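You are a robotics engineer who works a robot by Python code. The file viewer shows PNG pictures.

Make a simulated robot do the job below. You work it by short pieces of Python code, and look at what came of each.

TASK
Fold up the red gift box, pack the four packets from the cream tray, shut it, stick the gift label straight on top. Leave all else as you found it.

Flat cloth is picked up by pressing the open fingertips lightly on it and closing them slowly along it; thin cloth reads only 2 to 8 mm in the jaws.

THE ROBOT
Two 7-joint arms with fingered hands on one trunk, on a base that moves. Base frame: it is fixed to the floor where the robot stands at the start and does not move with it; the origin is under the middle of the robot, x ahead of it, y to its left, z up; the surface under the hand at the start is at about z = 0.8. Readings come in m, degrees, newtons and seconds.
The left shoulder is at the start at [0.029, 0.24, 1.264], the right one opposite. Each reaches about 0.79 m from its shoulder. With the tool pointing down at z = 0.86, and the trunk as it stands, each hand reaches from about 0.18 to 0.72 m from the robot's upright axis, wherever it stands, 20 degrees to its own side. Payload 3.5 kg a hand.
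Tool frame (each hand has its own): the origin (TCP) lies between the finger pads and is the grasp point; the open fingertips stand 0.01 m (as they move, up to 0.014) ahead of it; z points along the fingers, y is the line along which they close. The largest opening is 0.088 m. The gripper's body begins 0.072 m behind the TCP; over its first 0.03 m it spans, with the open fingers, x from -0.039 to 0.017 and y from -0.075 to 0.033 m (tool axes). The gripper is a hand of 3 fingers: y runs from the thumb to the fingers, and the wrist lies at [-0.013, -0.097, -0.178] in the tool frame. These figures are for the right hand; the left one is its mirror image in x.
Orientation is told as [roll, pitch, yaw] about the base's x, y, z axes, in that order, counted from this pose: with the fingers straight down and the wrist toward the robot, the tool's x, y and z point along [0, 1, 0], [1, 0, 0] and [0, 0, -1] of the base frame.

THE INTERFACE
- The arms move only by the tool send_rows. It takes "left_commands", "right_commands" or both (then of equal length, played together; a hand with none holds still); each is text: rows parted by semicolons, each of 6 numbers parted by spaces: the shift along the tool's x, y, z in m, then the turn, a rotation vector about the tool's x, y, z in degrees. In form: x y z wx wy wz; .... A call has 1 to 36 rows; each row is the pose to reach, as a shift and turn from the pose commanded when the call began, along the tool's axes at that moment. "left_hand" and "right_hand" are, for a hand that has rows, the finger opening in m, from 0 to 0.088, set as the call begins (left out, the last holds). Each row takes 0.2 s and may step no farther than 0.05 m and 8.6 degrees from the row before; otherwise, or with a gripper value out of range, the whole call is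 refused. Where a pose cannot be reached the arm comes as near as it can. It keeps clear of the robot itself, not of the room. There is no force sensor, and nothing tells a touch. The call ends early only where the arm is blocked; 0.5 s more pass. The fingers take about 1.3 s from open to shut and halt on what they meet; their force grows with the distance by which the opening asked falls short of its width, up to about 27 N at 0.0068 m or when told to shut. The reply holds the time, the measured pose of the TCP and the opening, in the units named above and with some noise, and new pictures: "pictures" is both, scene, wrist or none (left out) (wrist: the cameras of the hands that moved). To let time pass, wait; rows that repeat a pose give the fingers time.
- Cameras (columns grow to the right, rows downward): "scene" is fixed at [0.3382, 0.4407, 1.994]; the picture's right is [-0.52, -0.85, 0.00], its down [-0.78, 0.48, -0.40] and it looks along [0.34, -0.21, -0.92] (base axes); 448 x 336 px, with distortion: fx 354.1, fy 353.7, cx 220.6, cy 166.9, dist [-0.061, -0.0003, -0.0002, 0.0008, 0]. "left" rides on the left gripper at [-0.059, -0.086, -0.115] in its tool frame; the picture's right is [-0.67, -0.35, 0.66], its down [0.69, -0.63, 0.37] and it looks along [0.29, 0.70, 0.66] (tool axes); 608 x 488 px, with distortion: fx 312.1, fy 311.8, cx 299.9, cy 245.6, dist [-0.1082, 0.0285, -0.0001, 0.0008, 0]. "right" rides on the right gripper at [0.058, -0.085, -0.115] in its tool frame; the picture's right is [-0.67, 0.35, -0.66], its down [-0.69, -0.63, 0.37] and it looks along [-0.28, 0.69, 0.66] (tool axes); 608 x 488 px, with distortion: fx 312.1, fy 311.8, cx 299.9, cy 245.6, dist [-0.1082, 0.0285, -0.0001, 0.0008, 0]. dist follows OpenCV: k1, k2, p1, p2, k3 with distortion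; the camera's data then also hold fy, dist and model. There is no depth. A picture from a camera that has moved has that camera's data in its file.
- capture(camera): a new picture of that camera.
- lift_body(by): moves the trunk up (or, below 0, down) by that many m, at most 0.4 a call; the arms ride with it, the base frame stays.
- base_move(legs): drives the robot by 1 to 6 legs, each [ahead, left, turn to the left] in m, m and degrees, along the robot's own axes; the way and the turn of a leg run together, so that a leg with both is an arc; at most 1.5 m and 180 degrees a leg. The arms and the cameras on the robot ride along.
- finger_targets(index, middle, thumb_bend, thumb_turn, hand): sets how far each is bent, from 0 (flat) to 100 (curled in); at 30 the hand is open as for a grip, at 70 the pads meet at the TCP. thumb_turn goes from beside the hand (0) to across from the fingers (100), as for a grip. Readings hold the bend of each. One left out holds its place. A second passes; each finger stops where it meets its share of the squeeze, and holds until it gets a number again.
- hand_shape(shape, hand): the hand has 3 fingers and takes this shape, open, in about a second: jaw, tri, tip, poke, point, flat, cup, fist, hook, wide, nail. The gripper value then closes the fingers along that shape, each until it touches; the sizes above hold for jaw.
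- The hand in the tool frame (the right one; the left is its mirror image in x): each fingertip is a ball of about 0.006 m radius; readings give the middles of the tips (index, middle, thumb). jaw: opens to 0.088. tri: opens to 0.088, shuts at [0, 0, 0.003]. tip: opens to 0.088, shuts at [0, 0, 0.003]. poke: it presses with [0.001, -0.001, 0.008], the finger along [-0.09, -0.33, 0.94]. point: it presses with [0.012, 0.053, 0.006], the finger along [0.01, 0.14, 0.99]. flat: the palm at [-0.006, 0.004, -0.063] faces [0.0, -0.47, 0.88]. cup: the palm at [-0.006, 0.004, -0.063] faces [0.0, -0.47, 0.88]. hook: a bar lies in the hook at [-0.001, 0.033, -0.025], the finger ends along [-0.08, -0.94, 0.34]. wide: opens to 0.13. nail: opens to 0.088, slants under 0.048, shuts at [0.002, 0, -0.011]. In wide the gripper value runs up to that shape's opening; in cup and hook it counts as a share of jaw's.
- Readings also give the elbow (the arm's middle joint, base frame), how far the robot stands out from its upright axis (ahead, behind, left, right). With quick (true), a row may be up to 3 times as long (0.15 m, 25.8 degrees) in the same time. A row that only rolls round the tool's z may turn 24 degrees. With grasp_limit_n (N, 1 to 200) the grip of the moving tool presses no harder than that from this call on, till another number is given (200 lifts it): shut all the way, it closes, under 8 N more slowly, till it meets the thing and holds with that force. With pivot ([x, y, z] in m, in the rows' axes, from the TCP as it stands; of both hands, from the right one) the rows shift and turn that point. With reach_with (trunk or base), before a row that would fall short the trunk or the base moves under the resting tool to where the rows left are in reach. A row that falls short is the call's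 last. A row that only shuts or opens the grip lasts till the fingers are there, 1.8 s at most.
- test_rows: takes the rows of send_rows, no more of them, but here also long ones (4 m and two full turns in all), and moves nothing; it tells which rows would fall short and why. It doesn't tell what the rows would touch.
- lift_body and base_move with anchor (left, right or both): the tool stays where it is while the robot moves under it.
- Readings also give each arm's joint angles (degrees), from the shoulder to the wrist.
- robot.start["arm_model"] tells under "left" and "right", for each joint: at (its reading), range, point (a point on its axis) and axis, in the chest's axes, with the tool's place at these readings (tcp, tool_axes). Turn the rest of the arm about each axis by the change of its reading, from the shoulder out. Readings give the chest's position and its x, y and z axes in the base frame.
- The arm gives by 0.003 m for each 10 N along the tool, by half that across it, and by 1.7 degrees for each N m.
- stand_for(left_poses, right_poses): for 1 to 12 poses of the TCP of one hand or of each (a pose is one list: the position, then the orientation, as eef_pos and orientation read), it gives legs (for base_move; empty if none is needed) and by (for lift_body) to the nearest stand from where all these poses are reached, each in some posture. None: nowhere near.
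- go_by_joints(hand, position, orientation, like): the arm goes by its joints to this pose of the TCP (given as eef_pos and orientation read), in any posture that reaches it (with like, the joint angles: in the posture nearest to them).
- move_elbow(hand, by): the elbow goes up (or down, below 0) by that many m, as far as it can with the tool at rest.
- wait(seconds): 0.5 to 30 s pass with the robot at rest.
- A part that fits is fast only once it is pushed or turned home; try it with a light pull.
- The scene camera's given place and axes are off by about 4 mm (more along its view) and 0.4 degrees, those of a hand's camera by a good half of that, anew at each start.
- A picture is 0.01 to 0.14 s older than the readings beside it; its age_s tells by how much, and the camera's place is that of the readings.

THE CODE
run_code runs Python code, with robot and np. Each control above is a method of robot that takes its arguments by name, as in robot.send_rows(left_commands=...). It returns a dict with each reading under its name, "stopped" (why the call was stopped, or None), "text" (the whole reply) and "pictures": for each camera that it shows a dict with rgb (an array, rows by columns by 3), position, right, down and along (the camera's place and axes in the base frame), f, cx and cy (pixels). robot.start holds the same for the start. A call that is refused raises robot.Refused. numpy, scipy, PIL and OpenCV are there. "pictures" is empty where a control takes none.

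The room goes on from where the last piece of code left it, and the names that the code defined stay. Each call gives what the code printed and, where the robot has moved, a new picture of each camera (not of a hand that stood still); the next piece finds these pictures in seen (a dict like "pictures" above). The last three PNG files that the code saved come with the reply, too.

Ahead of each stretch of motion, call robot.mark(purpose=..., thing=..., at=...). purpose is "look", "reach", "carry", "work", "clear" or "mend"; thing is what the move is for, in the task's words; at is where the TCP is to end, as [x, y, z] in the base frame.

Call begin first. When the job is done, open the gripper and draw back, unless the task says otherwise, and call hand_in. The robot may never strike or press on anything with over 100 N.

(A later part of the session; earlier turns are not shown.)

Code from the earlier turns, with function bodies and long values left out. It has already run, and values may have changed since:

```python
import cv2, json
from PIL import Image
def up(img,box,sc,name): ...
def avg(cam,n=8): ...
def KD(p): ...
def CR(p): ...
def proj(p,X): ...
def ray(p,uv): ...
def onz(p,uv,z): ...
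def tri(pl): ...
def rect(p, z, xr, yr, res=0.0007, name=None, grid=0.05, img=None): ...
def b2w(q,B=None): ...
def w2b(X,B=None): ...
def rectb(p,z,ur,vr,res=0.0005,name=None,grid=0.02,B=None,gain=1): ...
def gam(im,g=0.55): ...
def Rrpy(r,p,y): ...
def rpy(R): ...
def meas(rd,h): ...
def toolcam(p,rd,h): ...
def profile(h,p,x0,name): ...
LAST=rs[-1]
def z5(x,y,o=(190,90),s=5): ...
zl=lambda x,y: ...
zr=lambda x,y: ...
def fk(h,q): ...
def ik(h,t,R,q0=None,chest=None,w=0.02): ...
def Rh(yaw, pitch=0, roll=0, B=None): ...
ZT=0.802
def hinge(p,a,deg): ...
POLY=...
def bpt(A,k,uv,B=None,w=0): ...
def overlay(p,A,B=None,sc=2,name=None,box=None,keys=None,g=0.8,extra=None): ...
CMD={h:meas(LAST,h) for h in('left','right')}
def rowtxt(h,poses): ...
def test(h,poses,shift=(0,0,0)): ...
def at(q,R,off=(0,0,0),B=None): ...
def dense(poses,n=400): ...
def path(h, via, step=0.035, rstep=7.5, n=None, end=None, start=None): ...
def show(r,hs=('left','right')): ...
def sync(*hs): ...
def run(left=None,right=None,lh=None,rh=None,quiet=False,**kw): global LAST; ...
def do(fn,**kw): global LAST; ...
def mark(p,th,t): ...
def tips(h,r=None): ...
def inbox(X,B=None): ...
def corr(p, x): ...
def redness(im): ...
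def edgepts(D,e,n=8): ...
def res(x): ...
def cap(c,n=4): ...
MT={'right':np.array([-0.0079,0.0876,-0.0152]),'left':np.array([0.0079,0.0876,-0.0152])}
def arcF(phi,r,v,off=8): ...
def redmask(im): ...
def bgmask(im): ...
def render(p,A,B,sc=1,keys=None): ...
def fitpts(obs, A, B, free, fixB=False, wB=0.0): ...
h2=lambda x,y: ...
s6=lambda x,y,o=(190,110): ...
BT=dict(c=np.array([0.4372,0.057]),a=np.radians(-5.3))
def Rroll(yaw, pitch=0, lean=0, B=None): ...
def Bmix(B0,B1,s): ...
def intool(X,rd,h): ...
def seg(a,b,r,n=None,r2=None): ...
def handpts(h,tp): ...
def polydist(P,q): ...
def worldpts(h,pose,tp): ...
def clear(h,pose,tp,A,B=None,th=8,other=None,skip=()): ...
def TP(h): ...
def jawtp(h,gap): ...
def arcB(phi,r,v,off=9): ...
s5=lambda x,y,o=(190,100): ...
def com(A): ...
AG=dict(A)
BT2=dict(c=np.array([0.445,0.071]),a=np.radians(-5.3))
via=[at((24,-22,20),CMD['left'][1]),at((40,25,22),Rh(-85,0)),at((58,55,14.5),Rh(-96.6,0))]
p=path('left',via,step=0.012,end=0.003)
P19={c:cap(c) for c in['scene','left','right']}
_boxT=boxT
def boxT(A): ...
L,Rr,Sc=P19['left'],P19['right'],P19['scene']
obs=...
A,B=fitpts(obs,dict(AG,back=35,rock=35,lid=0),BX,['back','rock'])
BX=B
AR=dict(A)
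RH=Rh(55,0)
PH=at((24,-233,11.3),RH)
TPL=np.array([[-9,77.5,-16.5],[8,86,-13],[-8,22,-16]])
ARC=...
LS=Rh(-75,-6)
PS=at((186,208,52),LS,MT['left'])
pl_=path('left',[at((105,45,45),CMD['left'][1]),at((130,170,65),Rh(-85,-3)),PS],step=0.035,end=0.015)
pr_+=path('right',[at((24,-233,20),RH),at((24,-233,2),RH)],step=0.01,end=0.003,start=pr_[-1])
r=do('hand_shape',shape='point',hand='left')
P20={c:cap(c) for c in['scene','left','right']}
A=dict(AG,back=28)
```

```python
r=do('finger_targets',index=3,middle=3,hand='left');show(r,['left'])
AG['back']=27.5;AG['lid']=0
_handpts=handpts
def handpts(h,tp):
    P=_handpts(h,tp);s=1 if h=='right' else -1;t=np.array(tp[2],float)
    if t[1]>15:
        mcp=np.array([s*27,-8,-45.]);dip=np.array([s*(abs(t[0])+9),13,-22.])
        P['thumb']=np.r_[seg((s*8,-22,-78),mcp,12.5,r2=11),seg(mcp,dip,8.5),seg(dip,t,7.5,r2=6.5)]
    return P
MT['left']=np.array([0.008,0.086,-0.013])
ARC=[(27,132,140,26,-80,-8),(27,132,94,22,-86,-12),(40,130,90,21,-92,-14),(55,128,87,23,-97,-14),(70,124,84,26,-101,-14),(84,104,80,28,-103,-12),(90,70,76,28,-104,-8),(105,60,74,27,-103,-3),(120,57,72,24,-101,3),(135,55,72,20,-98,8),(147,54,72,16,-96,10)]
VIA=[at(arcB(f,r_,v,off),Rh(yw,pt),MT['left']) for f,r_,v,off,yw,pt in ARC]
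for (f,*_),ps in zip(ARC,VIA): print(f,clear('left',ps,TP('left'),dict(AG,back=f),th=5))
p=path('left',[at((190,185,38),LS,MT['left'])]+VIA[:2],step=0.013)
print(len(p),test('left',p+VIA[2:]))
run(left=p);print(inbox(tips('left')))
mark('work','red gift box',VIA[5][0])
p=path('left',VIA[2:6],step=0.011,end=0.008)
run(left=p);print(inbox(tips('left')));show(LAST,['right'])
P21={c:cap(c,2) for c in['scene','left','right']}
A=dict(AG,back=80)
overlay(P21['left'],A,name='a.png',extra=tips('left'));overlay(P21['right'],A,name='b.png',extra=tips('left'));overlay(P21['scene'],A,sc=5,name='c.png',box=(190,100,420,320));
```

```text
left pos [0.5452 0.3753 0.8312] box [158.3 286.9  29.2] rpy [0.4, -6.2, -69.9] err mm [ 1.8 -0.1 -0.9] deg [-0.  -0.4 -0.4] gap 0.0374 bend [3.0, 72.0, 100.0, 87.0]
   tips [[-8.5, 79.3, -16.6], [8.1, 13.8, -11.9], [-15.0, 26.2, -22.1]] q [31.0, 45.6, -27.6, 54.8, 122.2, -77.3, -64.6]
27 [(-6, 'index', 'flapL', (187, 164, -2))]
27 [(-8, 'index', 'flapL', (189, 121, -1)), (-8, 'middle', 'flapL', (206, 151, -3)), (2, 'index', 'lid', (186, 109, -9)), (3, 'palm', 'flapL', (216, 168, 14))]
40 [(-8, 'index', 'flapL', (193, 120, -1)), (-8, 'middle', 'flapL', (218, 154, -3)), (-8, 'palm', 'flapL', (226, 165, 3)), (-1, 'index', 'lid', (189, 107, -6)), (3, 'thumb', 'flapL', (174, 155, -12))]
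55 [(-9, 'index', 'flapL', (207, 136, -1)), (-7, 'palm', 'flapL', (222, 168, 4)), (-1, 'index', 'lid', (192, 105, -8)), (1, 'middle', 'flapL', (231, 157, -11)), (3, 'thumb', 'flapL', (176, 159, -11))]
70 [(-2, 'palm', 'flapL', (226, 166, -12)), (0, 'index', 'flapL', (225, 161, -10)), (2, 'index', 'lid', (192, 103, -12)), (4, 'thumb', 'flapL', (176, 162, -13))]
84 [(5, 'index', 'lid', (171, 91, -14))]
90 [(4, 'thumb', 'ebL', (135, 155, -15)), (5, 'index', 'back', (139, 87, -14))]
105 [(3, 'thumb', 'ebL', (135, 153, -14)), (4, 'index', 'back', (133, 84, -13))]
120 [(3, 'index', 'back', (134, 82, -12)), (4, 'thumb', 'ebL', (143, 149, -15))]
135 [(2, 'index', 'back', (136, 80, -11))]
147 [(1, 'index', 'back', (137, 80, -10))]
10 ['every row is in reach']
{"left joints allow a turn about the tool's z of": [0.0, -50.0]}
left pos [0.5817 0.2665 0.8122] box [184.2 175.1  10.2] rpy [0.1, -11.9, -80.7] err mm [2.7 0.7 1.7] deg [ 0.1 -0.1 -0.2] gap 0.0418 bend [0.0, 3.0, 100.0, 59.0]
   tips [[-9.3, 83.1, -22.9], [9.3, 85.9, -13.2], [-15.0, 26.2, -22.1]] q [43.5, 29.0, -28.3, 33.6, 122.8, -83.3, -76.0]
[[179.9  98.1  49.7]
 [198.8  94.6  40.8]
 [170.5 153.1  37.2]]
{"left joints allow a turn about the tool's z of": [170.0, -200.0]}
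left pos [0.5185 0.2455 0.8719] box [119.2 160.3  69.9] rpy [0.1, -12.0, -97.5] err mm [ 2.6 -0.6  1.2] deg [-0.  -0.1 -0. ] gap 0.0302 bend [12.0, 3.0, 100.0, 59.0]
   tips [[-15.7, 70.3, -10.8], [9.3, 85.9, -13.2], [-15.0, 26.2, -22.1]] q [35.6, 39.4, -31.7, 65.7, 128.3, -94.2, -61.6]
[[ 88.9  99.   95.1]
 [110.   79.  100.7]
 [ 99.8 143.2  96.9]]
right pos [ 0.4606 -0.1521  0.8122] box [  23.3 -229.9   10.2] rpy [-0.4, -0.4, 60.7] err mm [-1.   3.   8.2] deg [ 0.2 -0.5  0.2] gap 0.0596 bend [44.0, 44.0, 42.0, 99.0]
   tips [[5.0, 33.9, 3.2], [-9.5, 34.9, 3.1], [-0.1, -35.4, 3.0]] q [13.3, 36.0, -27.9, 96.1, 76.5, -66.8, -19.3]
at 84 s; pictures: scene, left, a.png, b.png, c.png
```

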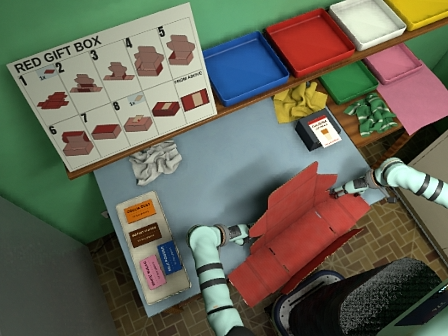

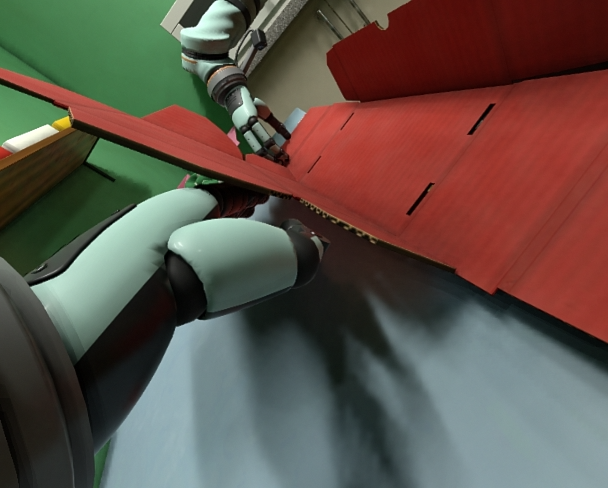

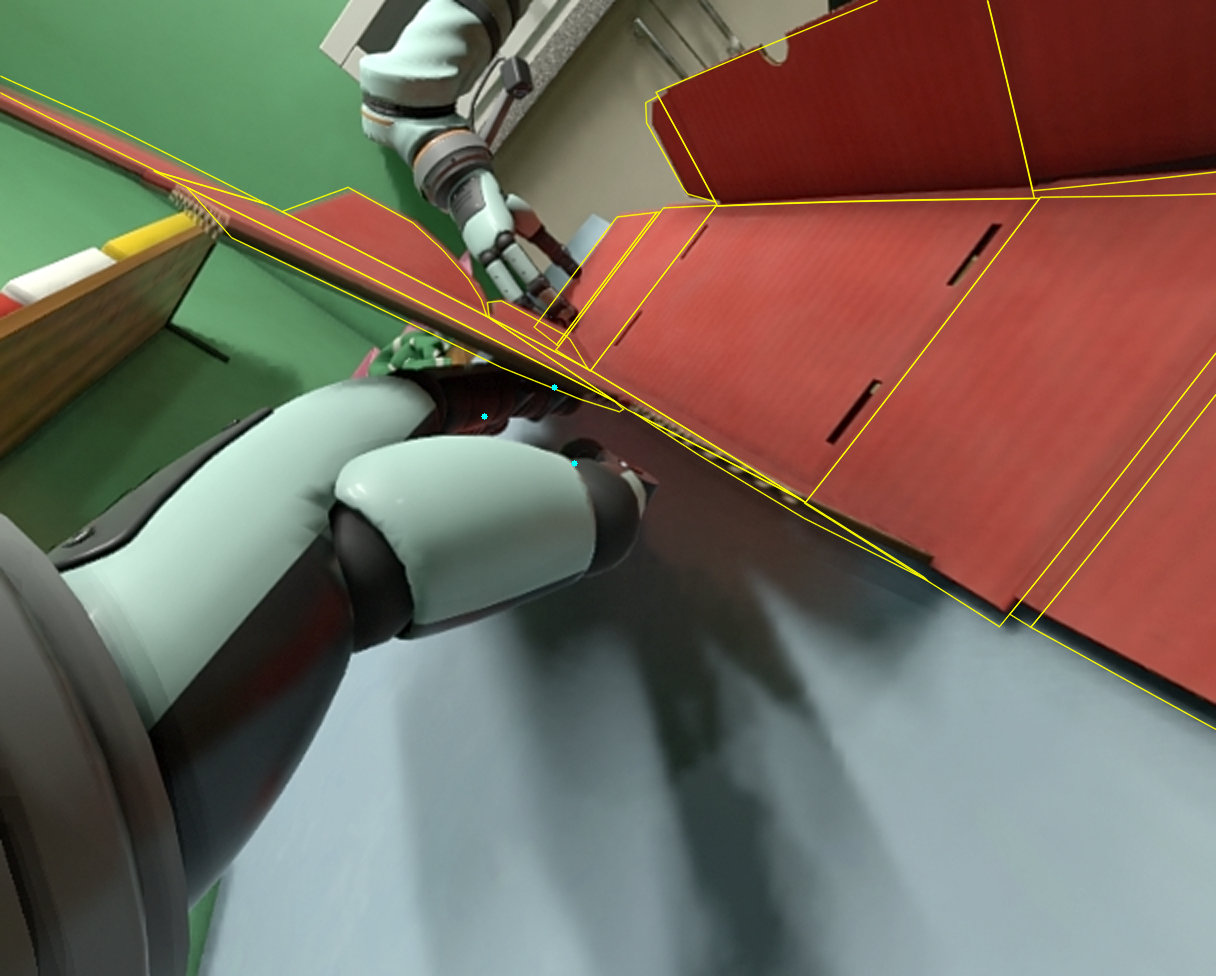

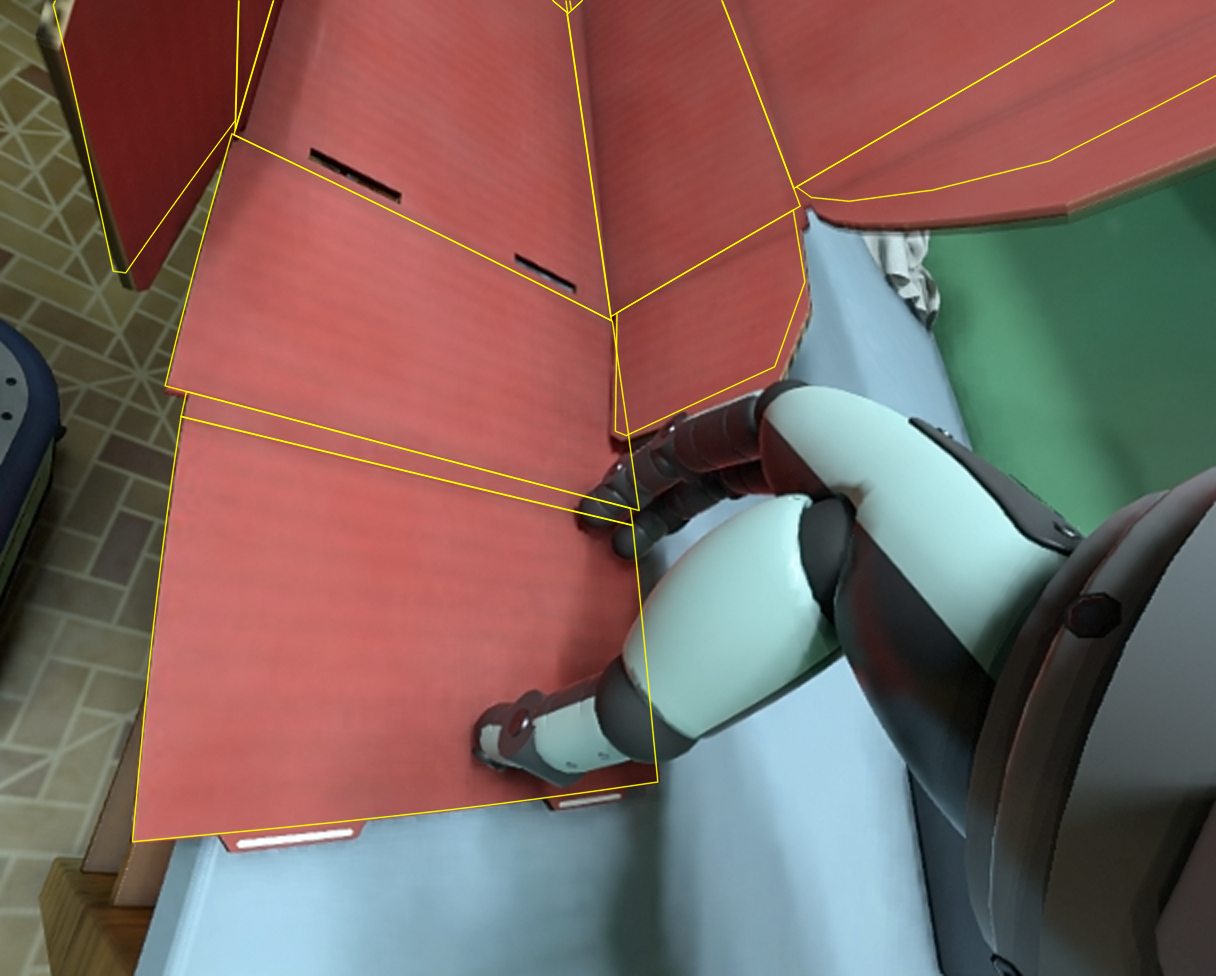

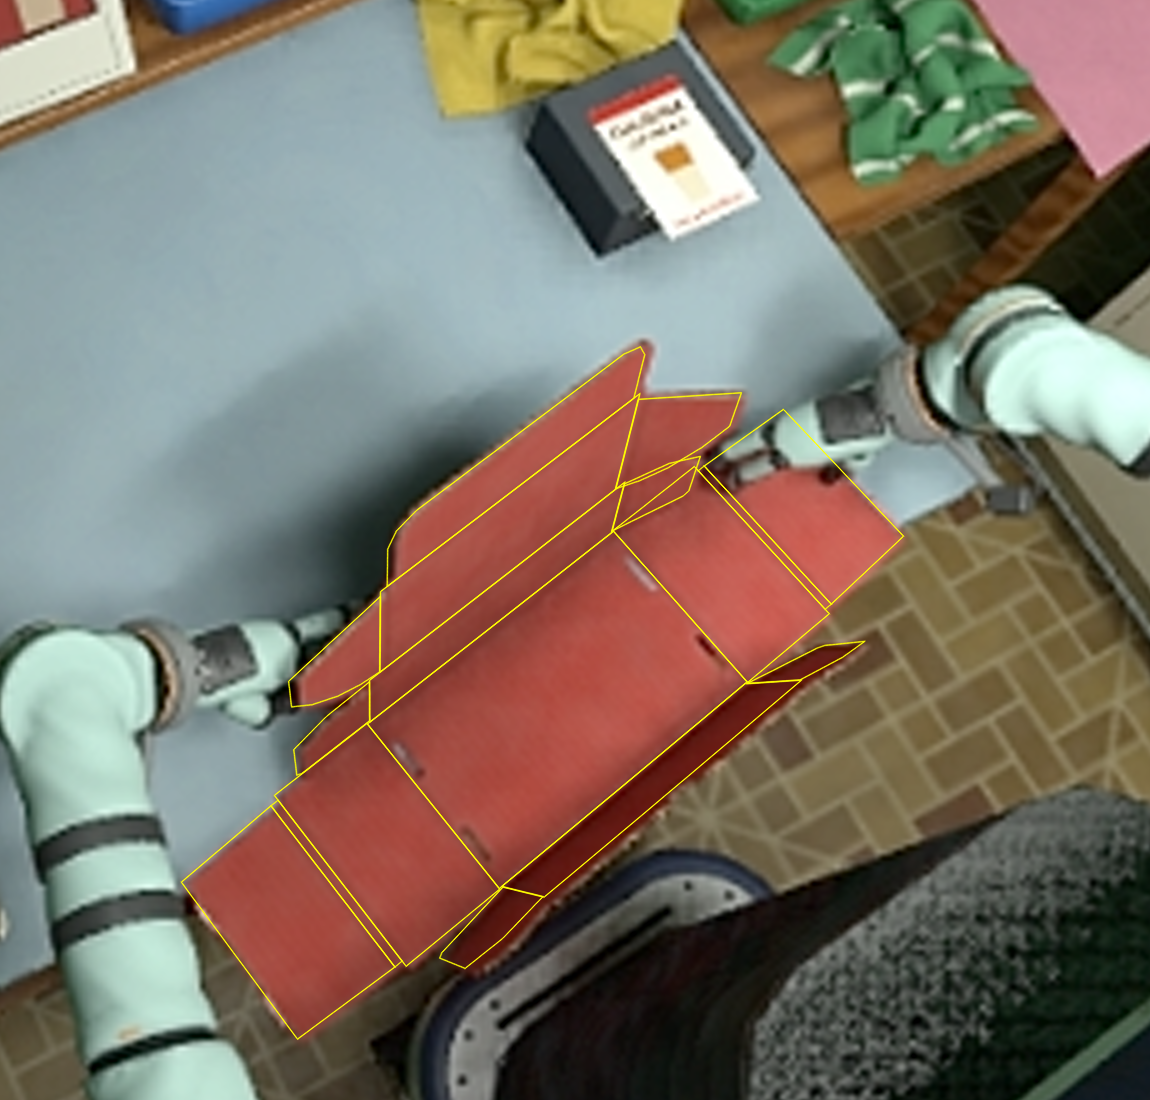

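```python
import inspect
Pn={c:cap(c) for c in('scene','left','right')}
up(Pn['scene']['rgb'],(190,100,420,320),4,'s.png')
Image.fromarray(cv2.resize(gam(Pn['left']['rgb'],0.8),None,fx=1.6,fy=1.6,interpolation=cv2.INTER_CUBIC)).save('l.png')
Image.fromarray(cv2.resize(gam(Pn['right']['rgb'],0.8),None,fx=1.6,fy=1.6,interpolation=cv2.INTER_CUBIC)).save('r.png')
show(LAST)
for k,v in POLY.items(): print(k,np.array(v).round(1).tolist())
for t,R in VIA: print((w2b(t)-[0,0,ZT]).round(4)*1000,rpy(R))
```

```text
left pos [0.5185 0.2455 0.8719] box [119.2 160.3  69.9] rpy [0.1, -12.0, -97.5] err mm [ 2.6 -0.6  1.2] deg [-0.  -0.1 -0. ] gap 0.0302 bend [12.0, 3.0, 100.0, 59.0]
   tips [[-15.7, 70.3, -10.8], [9.3, 85.9, -13.2], [-15.0, 26.2, -22.1]] q [35.6, 39.4, -31.7, 65.7, 128.3, -94.2, -61.6]
right pos [ 0.4606 -0.1521  0.8122] box [  23.3 -229.9   10.2] rpy [-0.4, -0.4, 60.7] err mm [-1.   3.   8.2] deg [ 0.2 -0.5  0.2] gap 0.0596 bend [44.0, 44.0, 42.0, 99.0]
   tips [[5.0, 33.9, 3.2], [-9.5, 34.9, 3.1], [-0.1, -35.4, 3.0]] q [13.3, 36.0, -27.9, 96.1, 76.5, -66.8, -19.3]
base [[-67.5, -112.5], [67.5, -112.5], [67.5, 112.5], [-67.5, 112.5]]
front [[-146.0, -110.5], [-67.5, -110.5], [-67.5, 110.5], [-146.0, 110.5]]
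back [[146.0, -110.5], [67.5, -110.5], [67.5, 110.5], [146.0, 110.5]]
lid [[146, -102], [274, -102], [274, 102], [146, 102]]
tuck [[274, -97], [325, -97], [340, -91], [347, -77], [347, 77], [340, 91], [325, 97], [274, 97]]
ebL [[70.5, 110.5], [70.5, 169.0], [75.0, 173.0], [127.0, 173.0], [141.0, 146.0], [143.5, 110.5]]
efL [[-70.5, 110.5], [-70.5, 169.0], [-75.0, 173.0], [-127.0, 173.0], [-141.0, 146.0], [-143.5, 110.5]]
flapL [[147, 102], [151, 118], [161, 136], [180, 156], [202, 171], [245, 171], [267, 102]]
outL [[-68.0, 112.5], [68.0, 112.5], [68.0, 192.0], [-68.0, 192.0]]
spL [[-64, 192], [64, 192], [64, 198], [-64, 198]]
inL [[-64.0, 198.0], [64.0, 198.0], [60.5, 275.0], [-60.5, 275.0]]
ebR [[70.5, -110.5], [70.5, -169.0], [75.0, -173.0], [127.0, -173.0], [141.0, -146.0], [143.5, -110.5]]
efR [[-70.5, -110.5], [-70.5, -169.0], [-75.0, -173.0], [-127.0, -173.0], [-141.0, -146.0], [-143.5, -110.5]]
flapR [[147, -102], [151, -118], [161, -136], [180, -156], [202, -171], [245, -171], [267, -102]]
outR [[-68.0, -112.5], [68.0, -112.5], [68.0, -192.0], [-68.0, -192.0]]
spR [[-64, -192], [64, -192], [64, -198], [-64, -198]]
inR [[-64.0, -198.0], [64.0, -198.0], [60.5, -275.0], [-60.5, -275.0]]
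[174.6 220.7  10.7] [  0.     -8.    -74.474]
[181.4 174.7   8.5] [ -0.    -12.    -80.474]
[175.4 170.5  32.9] [  0.    -14.    -86.474]
[161.6 167.7  57. ] [  0.    -14.    -91.474]
[141.8 164.4  73. ] [  0.    -14.    -95.474]
[116.7 161.1  68.7] [  0.    -12.    -97.474]
[107.9 158.8  44. ] [ -0.     -8.    -98.474]
[ 89.4 158.8  46.3] [  0.     -3.    -97.474]
[ 68.4 158.5  51.7] [  0.      3.    -95.474]
[ 46.9 159.2  50.9] [  0.      8.    -92.474]
[ 32.1 159.3  43.8] [  0.     10.    -90.474]
at 84 s; pictures: s.png, l.png, r.png
```

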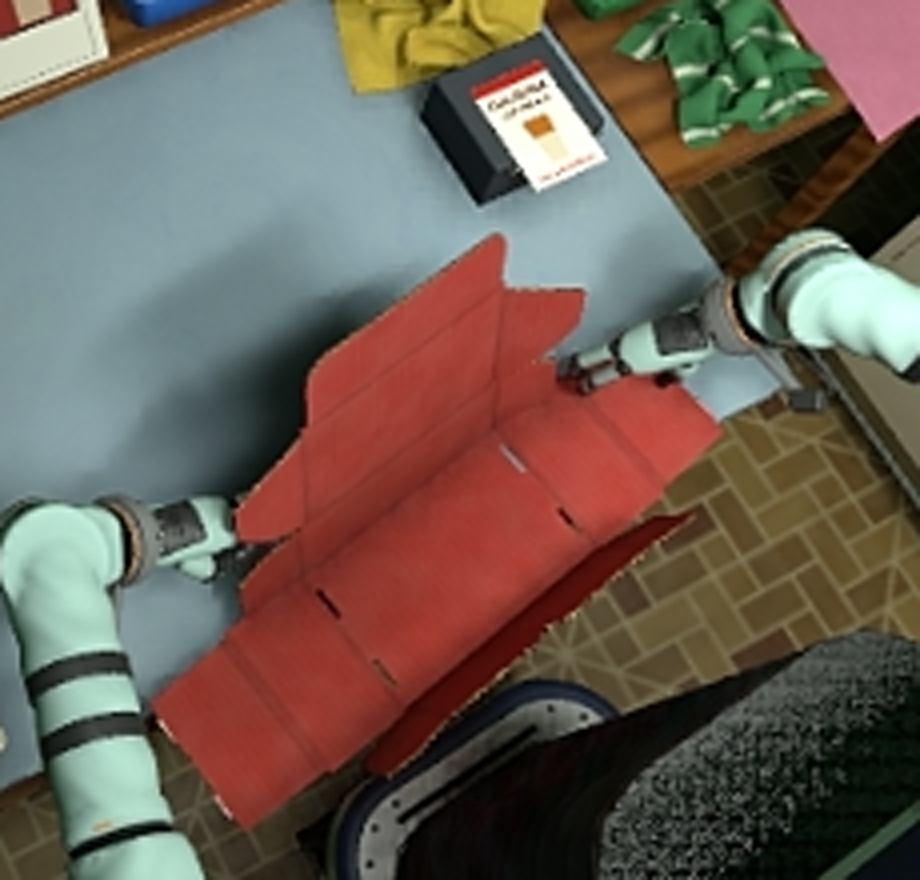

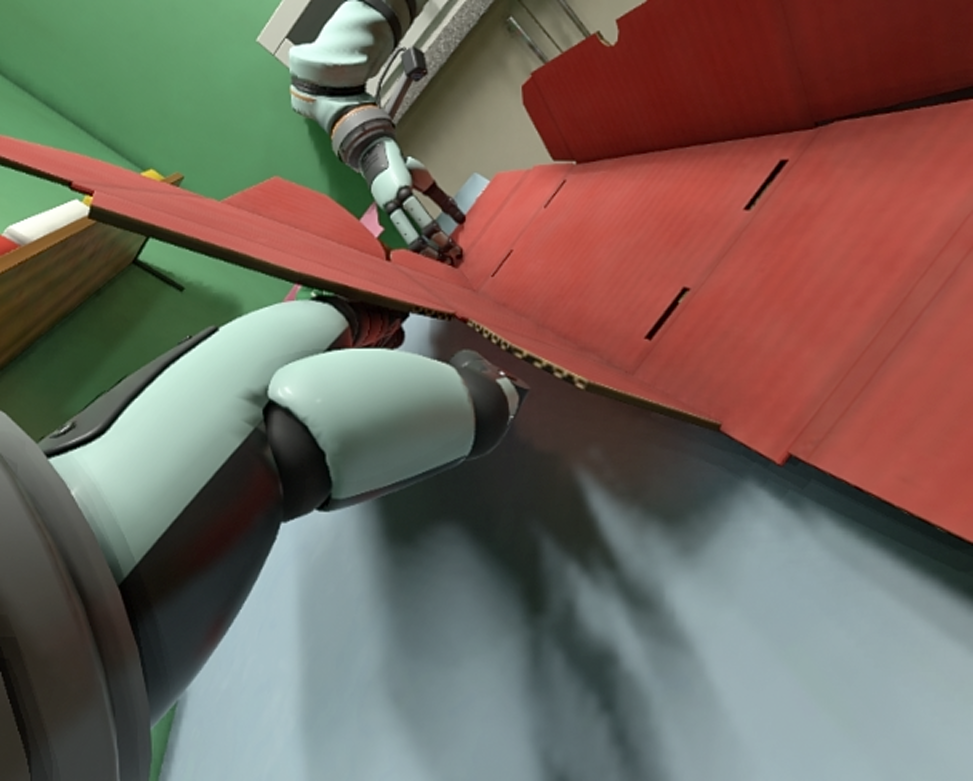

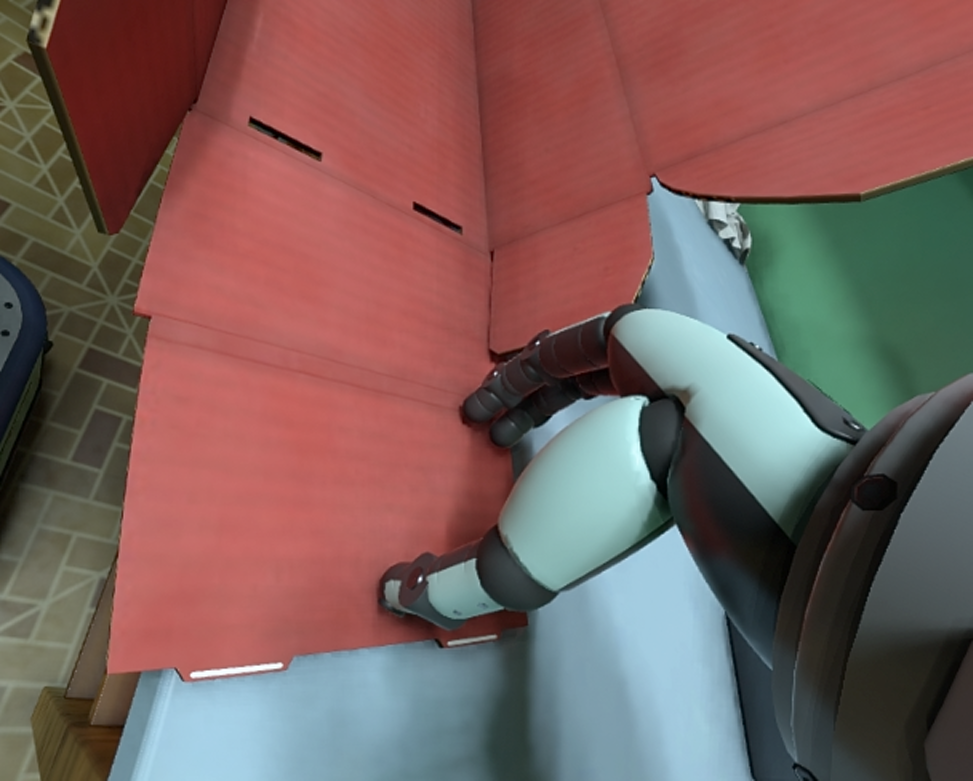

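```python
rows=path('left',VIA[6:],step=0.011)
print(len(rows))
mark('work','back wall of the red gift box',rows[-1][0])
r=run(left=rows,pictures='none')
print([(w2b(x)-[0,0,ZT]).round(4)*1000 for x in tips('left')])
Pn={c:cap(c) for c in('scene','left','right')}
up(Pn['scene']['rgb'],(190,100,420,320),4,'s.png')
Image.fromarray(cv2.resize(gam(Pn['left']['rgb'],0.8),None,fx=1.6,fy=1.6,interpolation=cv2.INTER_CUBIC)).save('l.png')
Image.fromarray(cv2.resize(gam(Pn['right']['rgb'],0.8),None,fx=1.6,fy=1.6,interpolation=cv2.INTER_CUBIC)).save('r.png')
```

```text
10
{"left joints allow a turn about the tool's z of": [210.0, -150.0]}
left pos [0.433  0.2354 0.8457] box [ 33.2 158.5  43.7] rpy [-0.1, 10.0, -90.3] err mm [ 1.2 -0.7 -0.1] deg [0.  0.1 0.2] gap 0.0345 bend [10.0, 3.0, 100.0, 59.0]
   tips [[-3.8, 72.6, -13.3], [9.3, 85.9, -13.2], [-15.6, 26.0, -22.0]] q [25.8, 47.9, -41.3, 99.3, 96.3, -81.3, -30.9]
[array([21.9, 85.4, 44.2]), array([33.6, 71.1, 41.8]), array([ 14.7, 130.8,  60.9])]
at 86 s; pictures: scene, left, s.png, l.png, r.png
```

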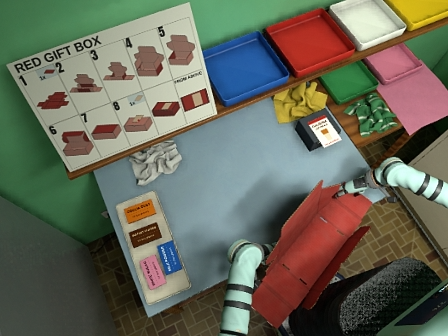

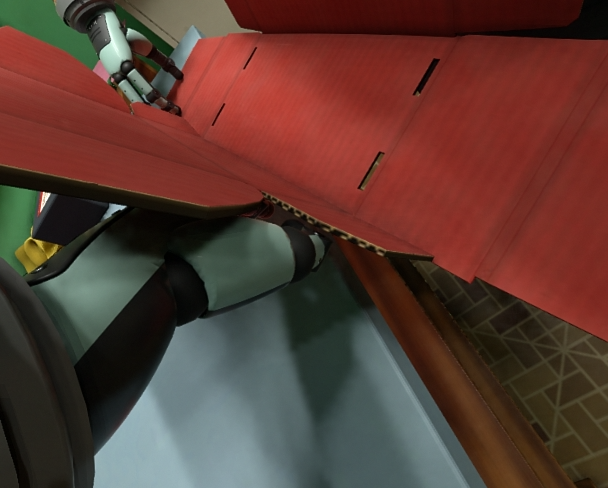

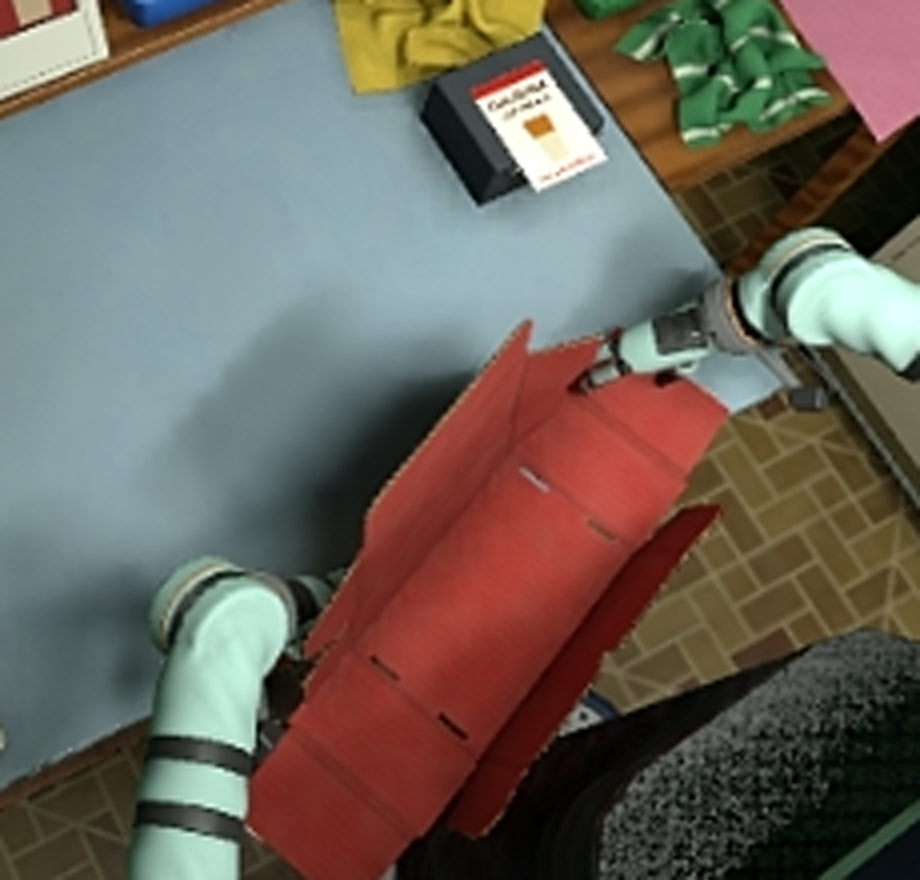

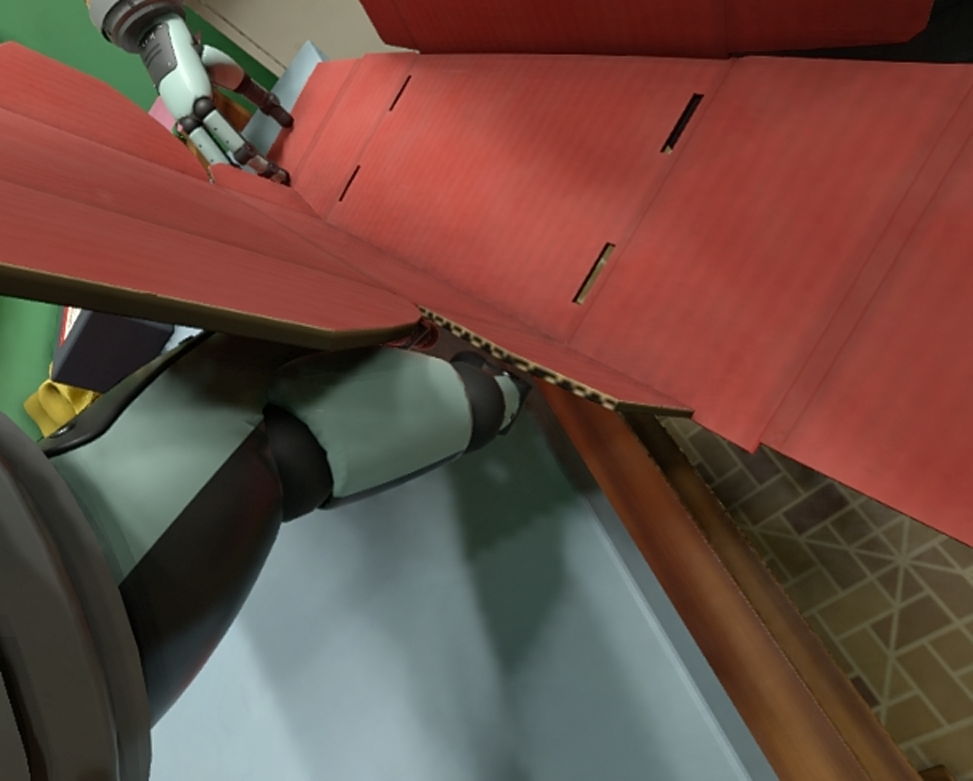

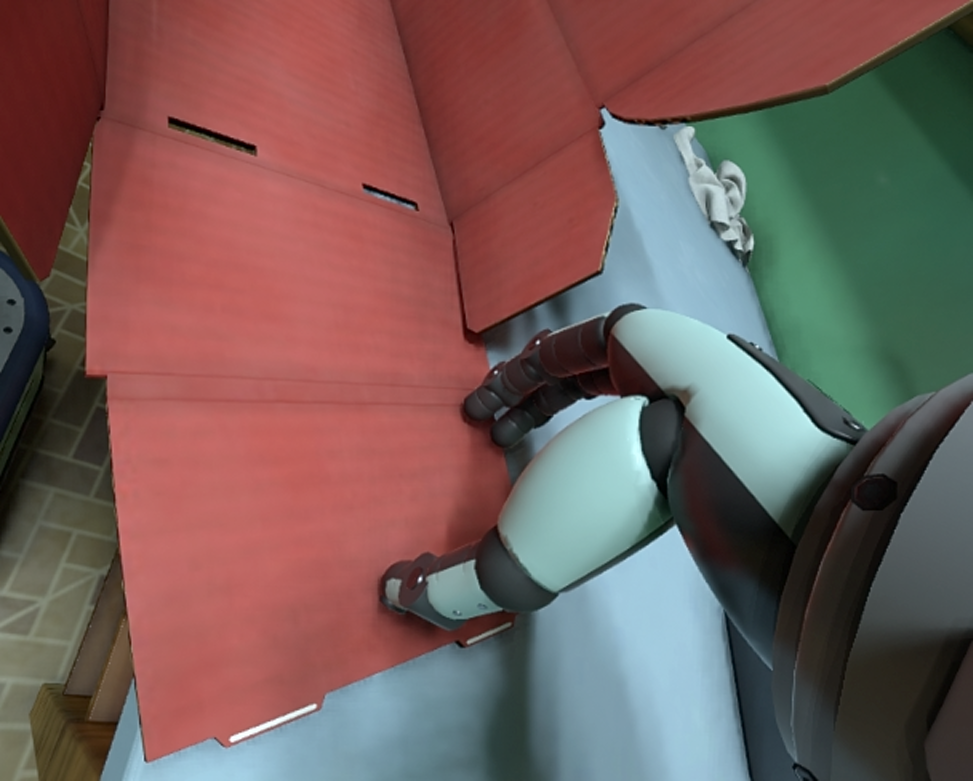

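```python
P22=Pn
def z16(x,y): return np.array([(x+0.5)/1.6-0.5,(y+0.5)/1.6-0.5])
def s4(x,y): return np.array([190+(x+0.5)/4-0.5,100+(y+0.5)/4-0.5])
pr,pl,ps=P22['right'],P22['left'],P22['scene']
obs=[(pr,z16(145,761),'inR',(-60.5,-275)),(pr,z16(86,374),'outR',(-68,-192)),
(pr,z16(168,122),'base',(-49,-107)),(pr,z16(257,150),'base',(-21.5,-107)),(pr,z16(363,188),'base',(21.5,-107)),(pr,z16(418,206),'base',(49,-107)),
(pl,z16(696,94),'base',(-49,107)),(pl,z16(667,152),'base',(-21.5,107)),(pl,z16(610,244),'base',(21.5,107)),(pl,z16(578,303),'base',(49,107)),
(pl,z16(758,451),'outL',(68,192)),
(pr,z16(603,108),'back',(146,-110.5)),(ps,s4(528,320),'tuck',(340,-91)),(ps,s4(367,517),'tuck',(340,91))]
A0=dict(AG);A0['back']=88
B0=dict(c=BX['c']+[-0.08,-0.01],a=BX['a']+np.radians(17))
A1,B1=fitpts(obs,A0,B0,['back','lid'])
overlay(ps,A1,B1,4,'s.png',(190,100,420,336))
overlay(pl,A1,B1,2,'l.png');overlay(pr,A1,B1,2,'r.png')
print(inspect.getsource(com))
print('com',com(A1))
for h in('left','right'): print(h,[inbox(x,B1) for x in tips(h)],TP(h))
```

```text
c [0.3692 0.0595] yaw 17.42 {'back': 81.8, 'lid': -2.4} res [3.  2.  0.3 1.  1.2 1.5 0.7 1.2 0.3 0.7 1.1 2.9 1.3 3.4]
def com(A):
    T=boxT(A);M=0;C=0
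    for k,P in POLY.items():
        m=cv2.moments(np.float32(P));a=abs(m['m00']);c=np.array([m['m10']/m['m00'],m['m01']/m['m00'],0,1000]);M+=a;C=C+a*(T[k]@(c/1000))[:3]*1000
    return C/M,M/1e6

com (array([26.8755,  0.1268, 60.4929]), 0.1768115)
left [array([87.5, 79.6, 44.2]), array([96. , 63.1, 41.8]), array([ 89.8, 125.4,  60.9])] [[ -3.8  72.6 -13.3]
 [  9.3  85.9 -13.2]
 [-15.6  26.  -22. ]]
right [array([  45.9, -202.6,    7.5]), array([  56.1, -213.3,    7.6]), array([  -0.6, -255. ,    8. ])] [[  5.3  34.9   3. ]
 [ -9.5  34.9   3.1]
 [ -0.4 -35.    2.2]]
at 86 s; pictures: s.png, l.png, r.png
```

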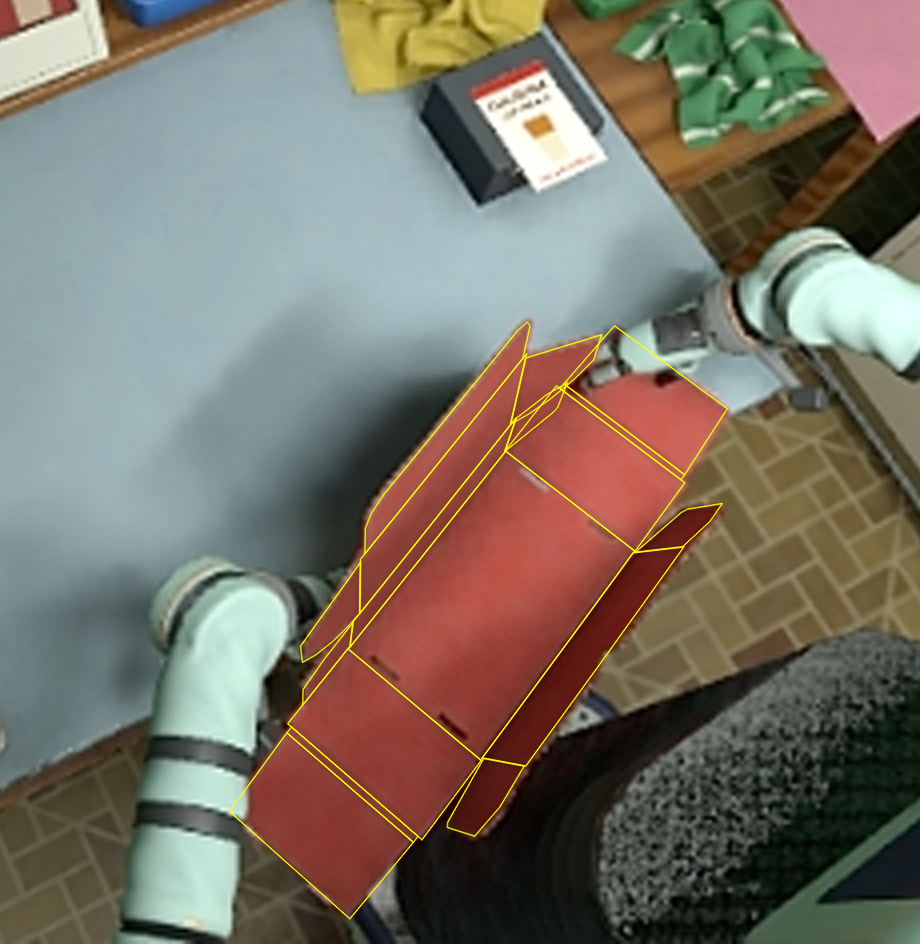

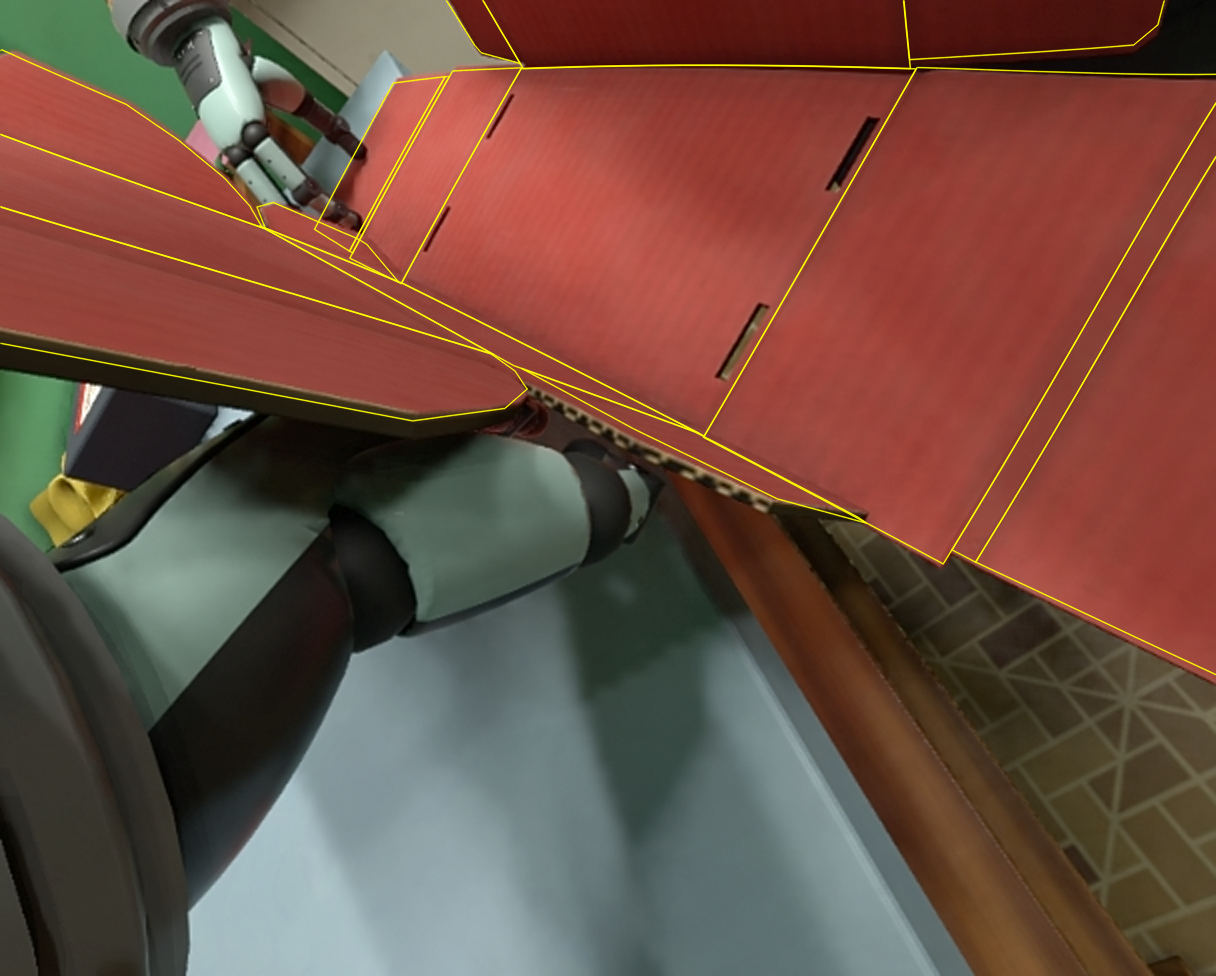

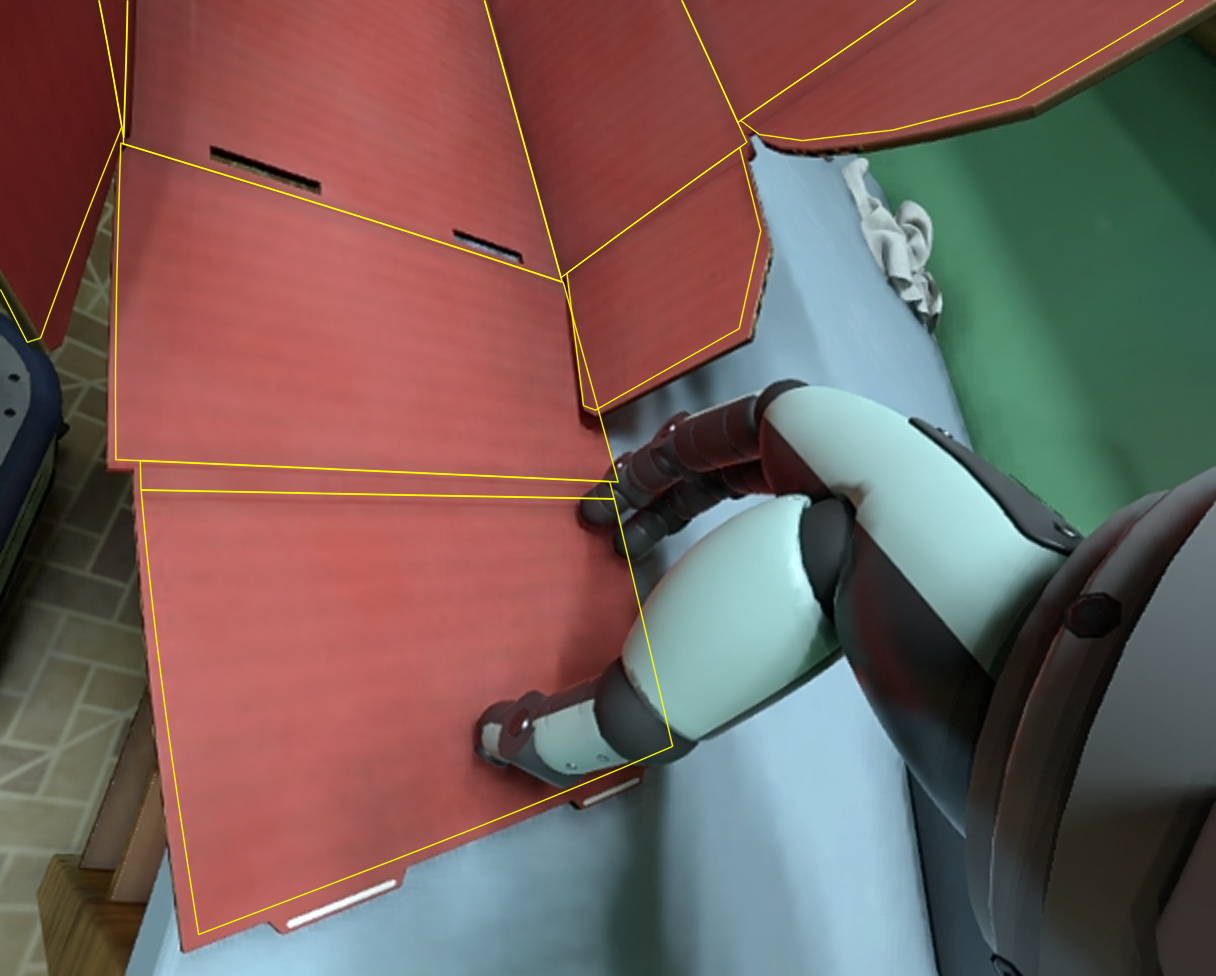

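```python
import time
Bold=BX
VB=[((w2b(t,Bold)-[0,0,ZT])*1000,rpy(R)) for t,R in VIA]
BX=B1;AG=A1
print('now',inbox(CMD['left'][0],BX),rpy(CMD['left'][1]))
def reB(i): 
    q,e=VB[i];return at(q,Rh(e[2]-np.degrees(Bold['a']),e[1]))
back=[at((128,160,56),Rh(-104,-3)),at((153,166,56),Rh(-98,-12)),at((172,172,33),Rh(-92,-13)),at((176,195,16),Rh(-88,-9)),at((150,275,22),Rh(-90,0))]
mt=MT['left']
over=[at((60,238,22),Rh(-95,12),mt),at((-45,238,22),Rh(-100,22),mt),at((-80,236,8),Rh(-102,25),mt),at((-82,226,-14),Rh(-102,25),mt)]
rows=path('left',back+over,step=0.035,end=0.012)
print(len(rows));print(test('left',rows))
tpL=TP('left')
for p in rows[8:]: print(inbox(p[0],BX),clear('left',p,tpL,dict(AG,back=28),th=6)[:3])
```

```text
now [112.7 149.8  43.8] [  0.     10.    -90.474]
16
['every row is in reach']
[108.8 303.4  24.4] []
[ 77.5 318.7  25.9] []
[ 44.3 328.4  29.1] []
[ 10.2 328.1  35.9] []
[-23.9 324.1  41.4] []
[-57.7 322.4  39.4] []
[-71.7 315.1  25. ] []
[-72.5 309.3  10.6] []
at 86 s; pictures: scene
```

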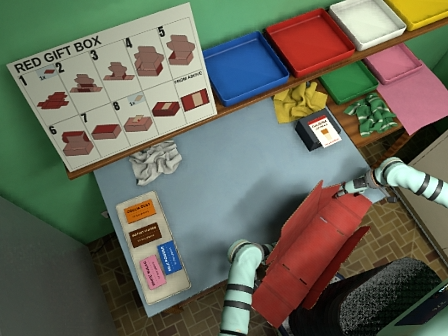

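```python
r1=path('left',back[:4],step=0.018)
r2=path('left',back[4:]+over,step=0.036,end=0.014,start=r1[-1])
rows=r1+r2;print(len(rows))
mark('mend','red gift box blank that swivelled over the table edge',rows[-1][0])
r=run(left=rows,pictures='none')
def look(n=4,sc=1.6,g=0.8,box=(190,100,420,336)):
    P={c:cap(c,n) for c in('scene','left','right')}
    up(P['scene']['rgb'],box,4,'s.png')
    for c,f in(('left','l.png'),('right','r.png')):
        Image.fromarray(cv2.resize(gam(P[c]['rgb'],g),None,fx=sc,fy=sc,interpolation=cv2.INTER_CUBIC)).save(f)
    return P
def lookov(A,B=None,P=None,box=(190,100,420,336),g=0.8,keys=None):
    P=P or {c:cap(c) for c in('scene','left','right')}
    overlay(P['scene'],A,B,4,'s.png',box,keys=keys);overlay(P['left'],A,B,2,'l.png',g=g,keys=keys);overlay(P['right'],A,B,2,'r.png',g=g,keys=keys)
    return P
AG['back']=28;AG['lid']=0
P23=lookov(AG)
```

```text
18
{"left joints allow a turn about the tool's z of": [270.0, -100.0]}
left pos [0.2077 0.3342 0.8156] box [-71.8 310.5  13.6] rpy [0.0, 25.0, -84.8] err mm [0.3 1.3 3. ] deg [ 0.  -0.  -0.2] gap 0.0386 bend [1.0, 3.0, 100.0, 60.0]
   tips [[-9.1, 79.8, -17.3], [9.3, 85.9, -13.2], [-15.2, 26.3, -22.1]] q [-16.3, 64.7, -33.7, 130.9, 64.2, -74.6, -18.3]
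at 91 s; pictures: scene, right, left, s.png, l.png, r.png
```

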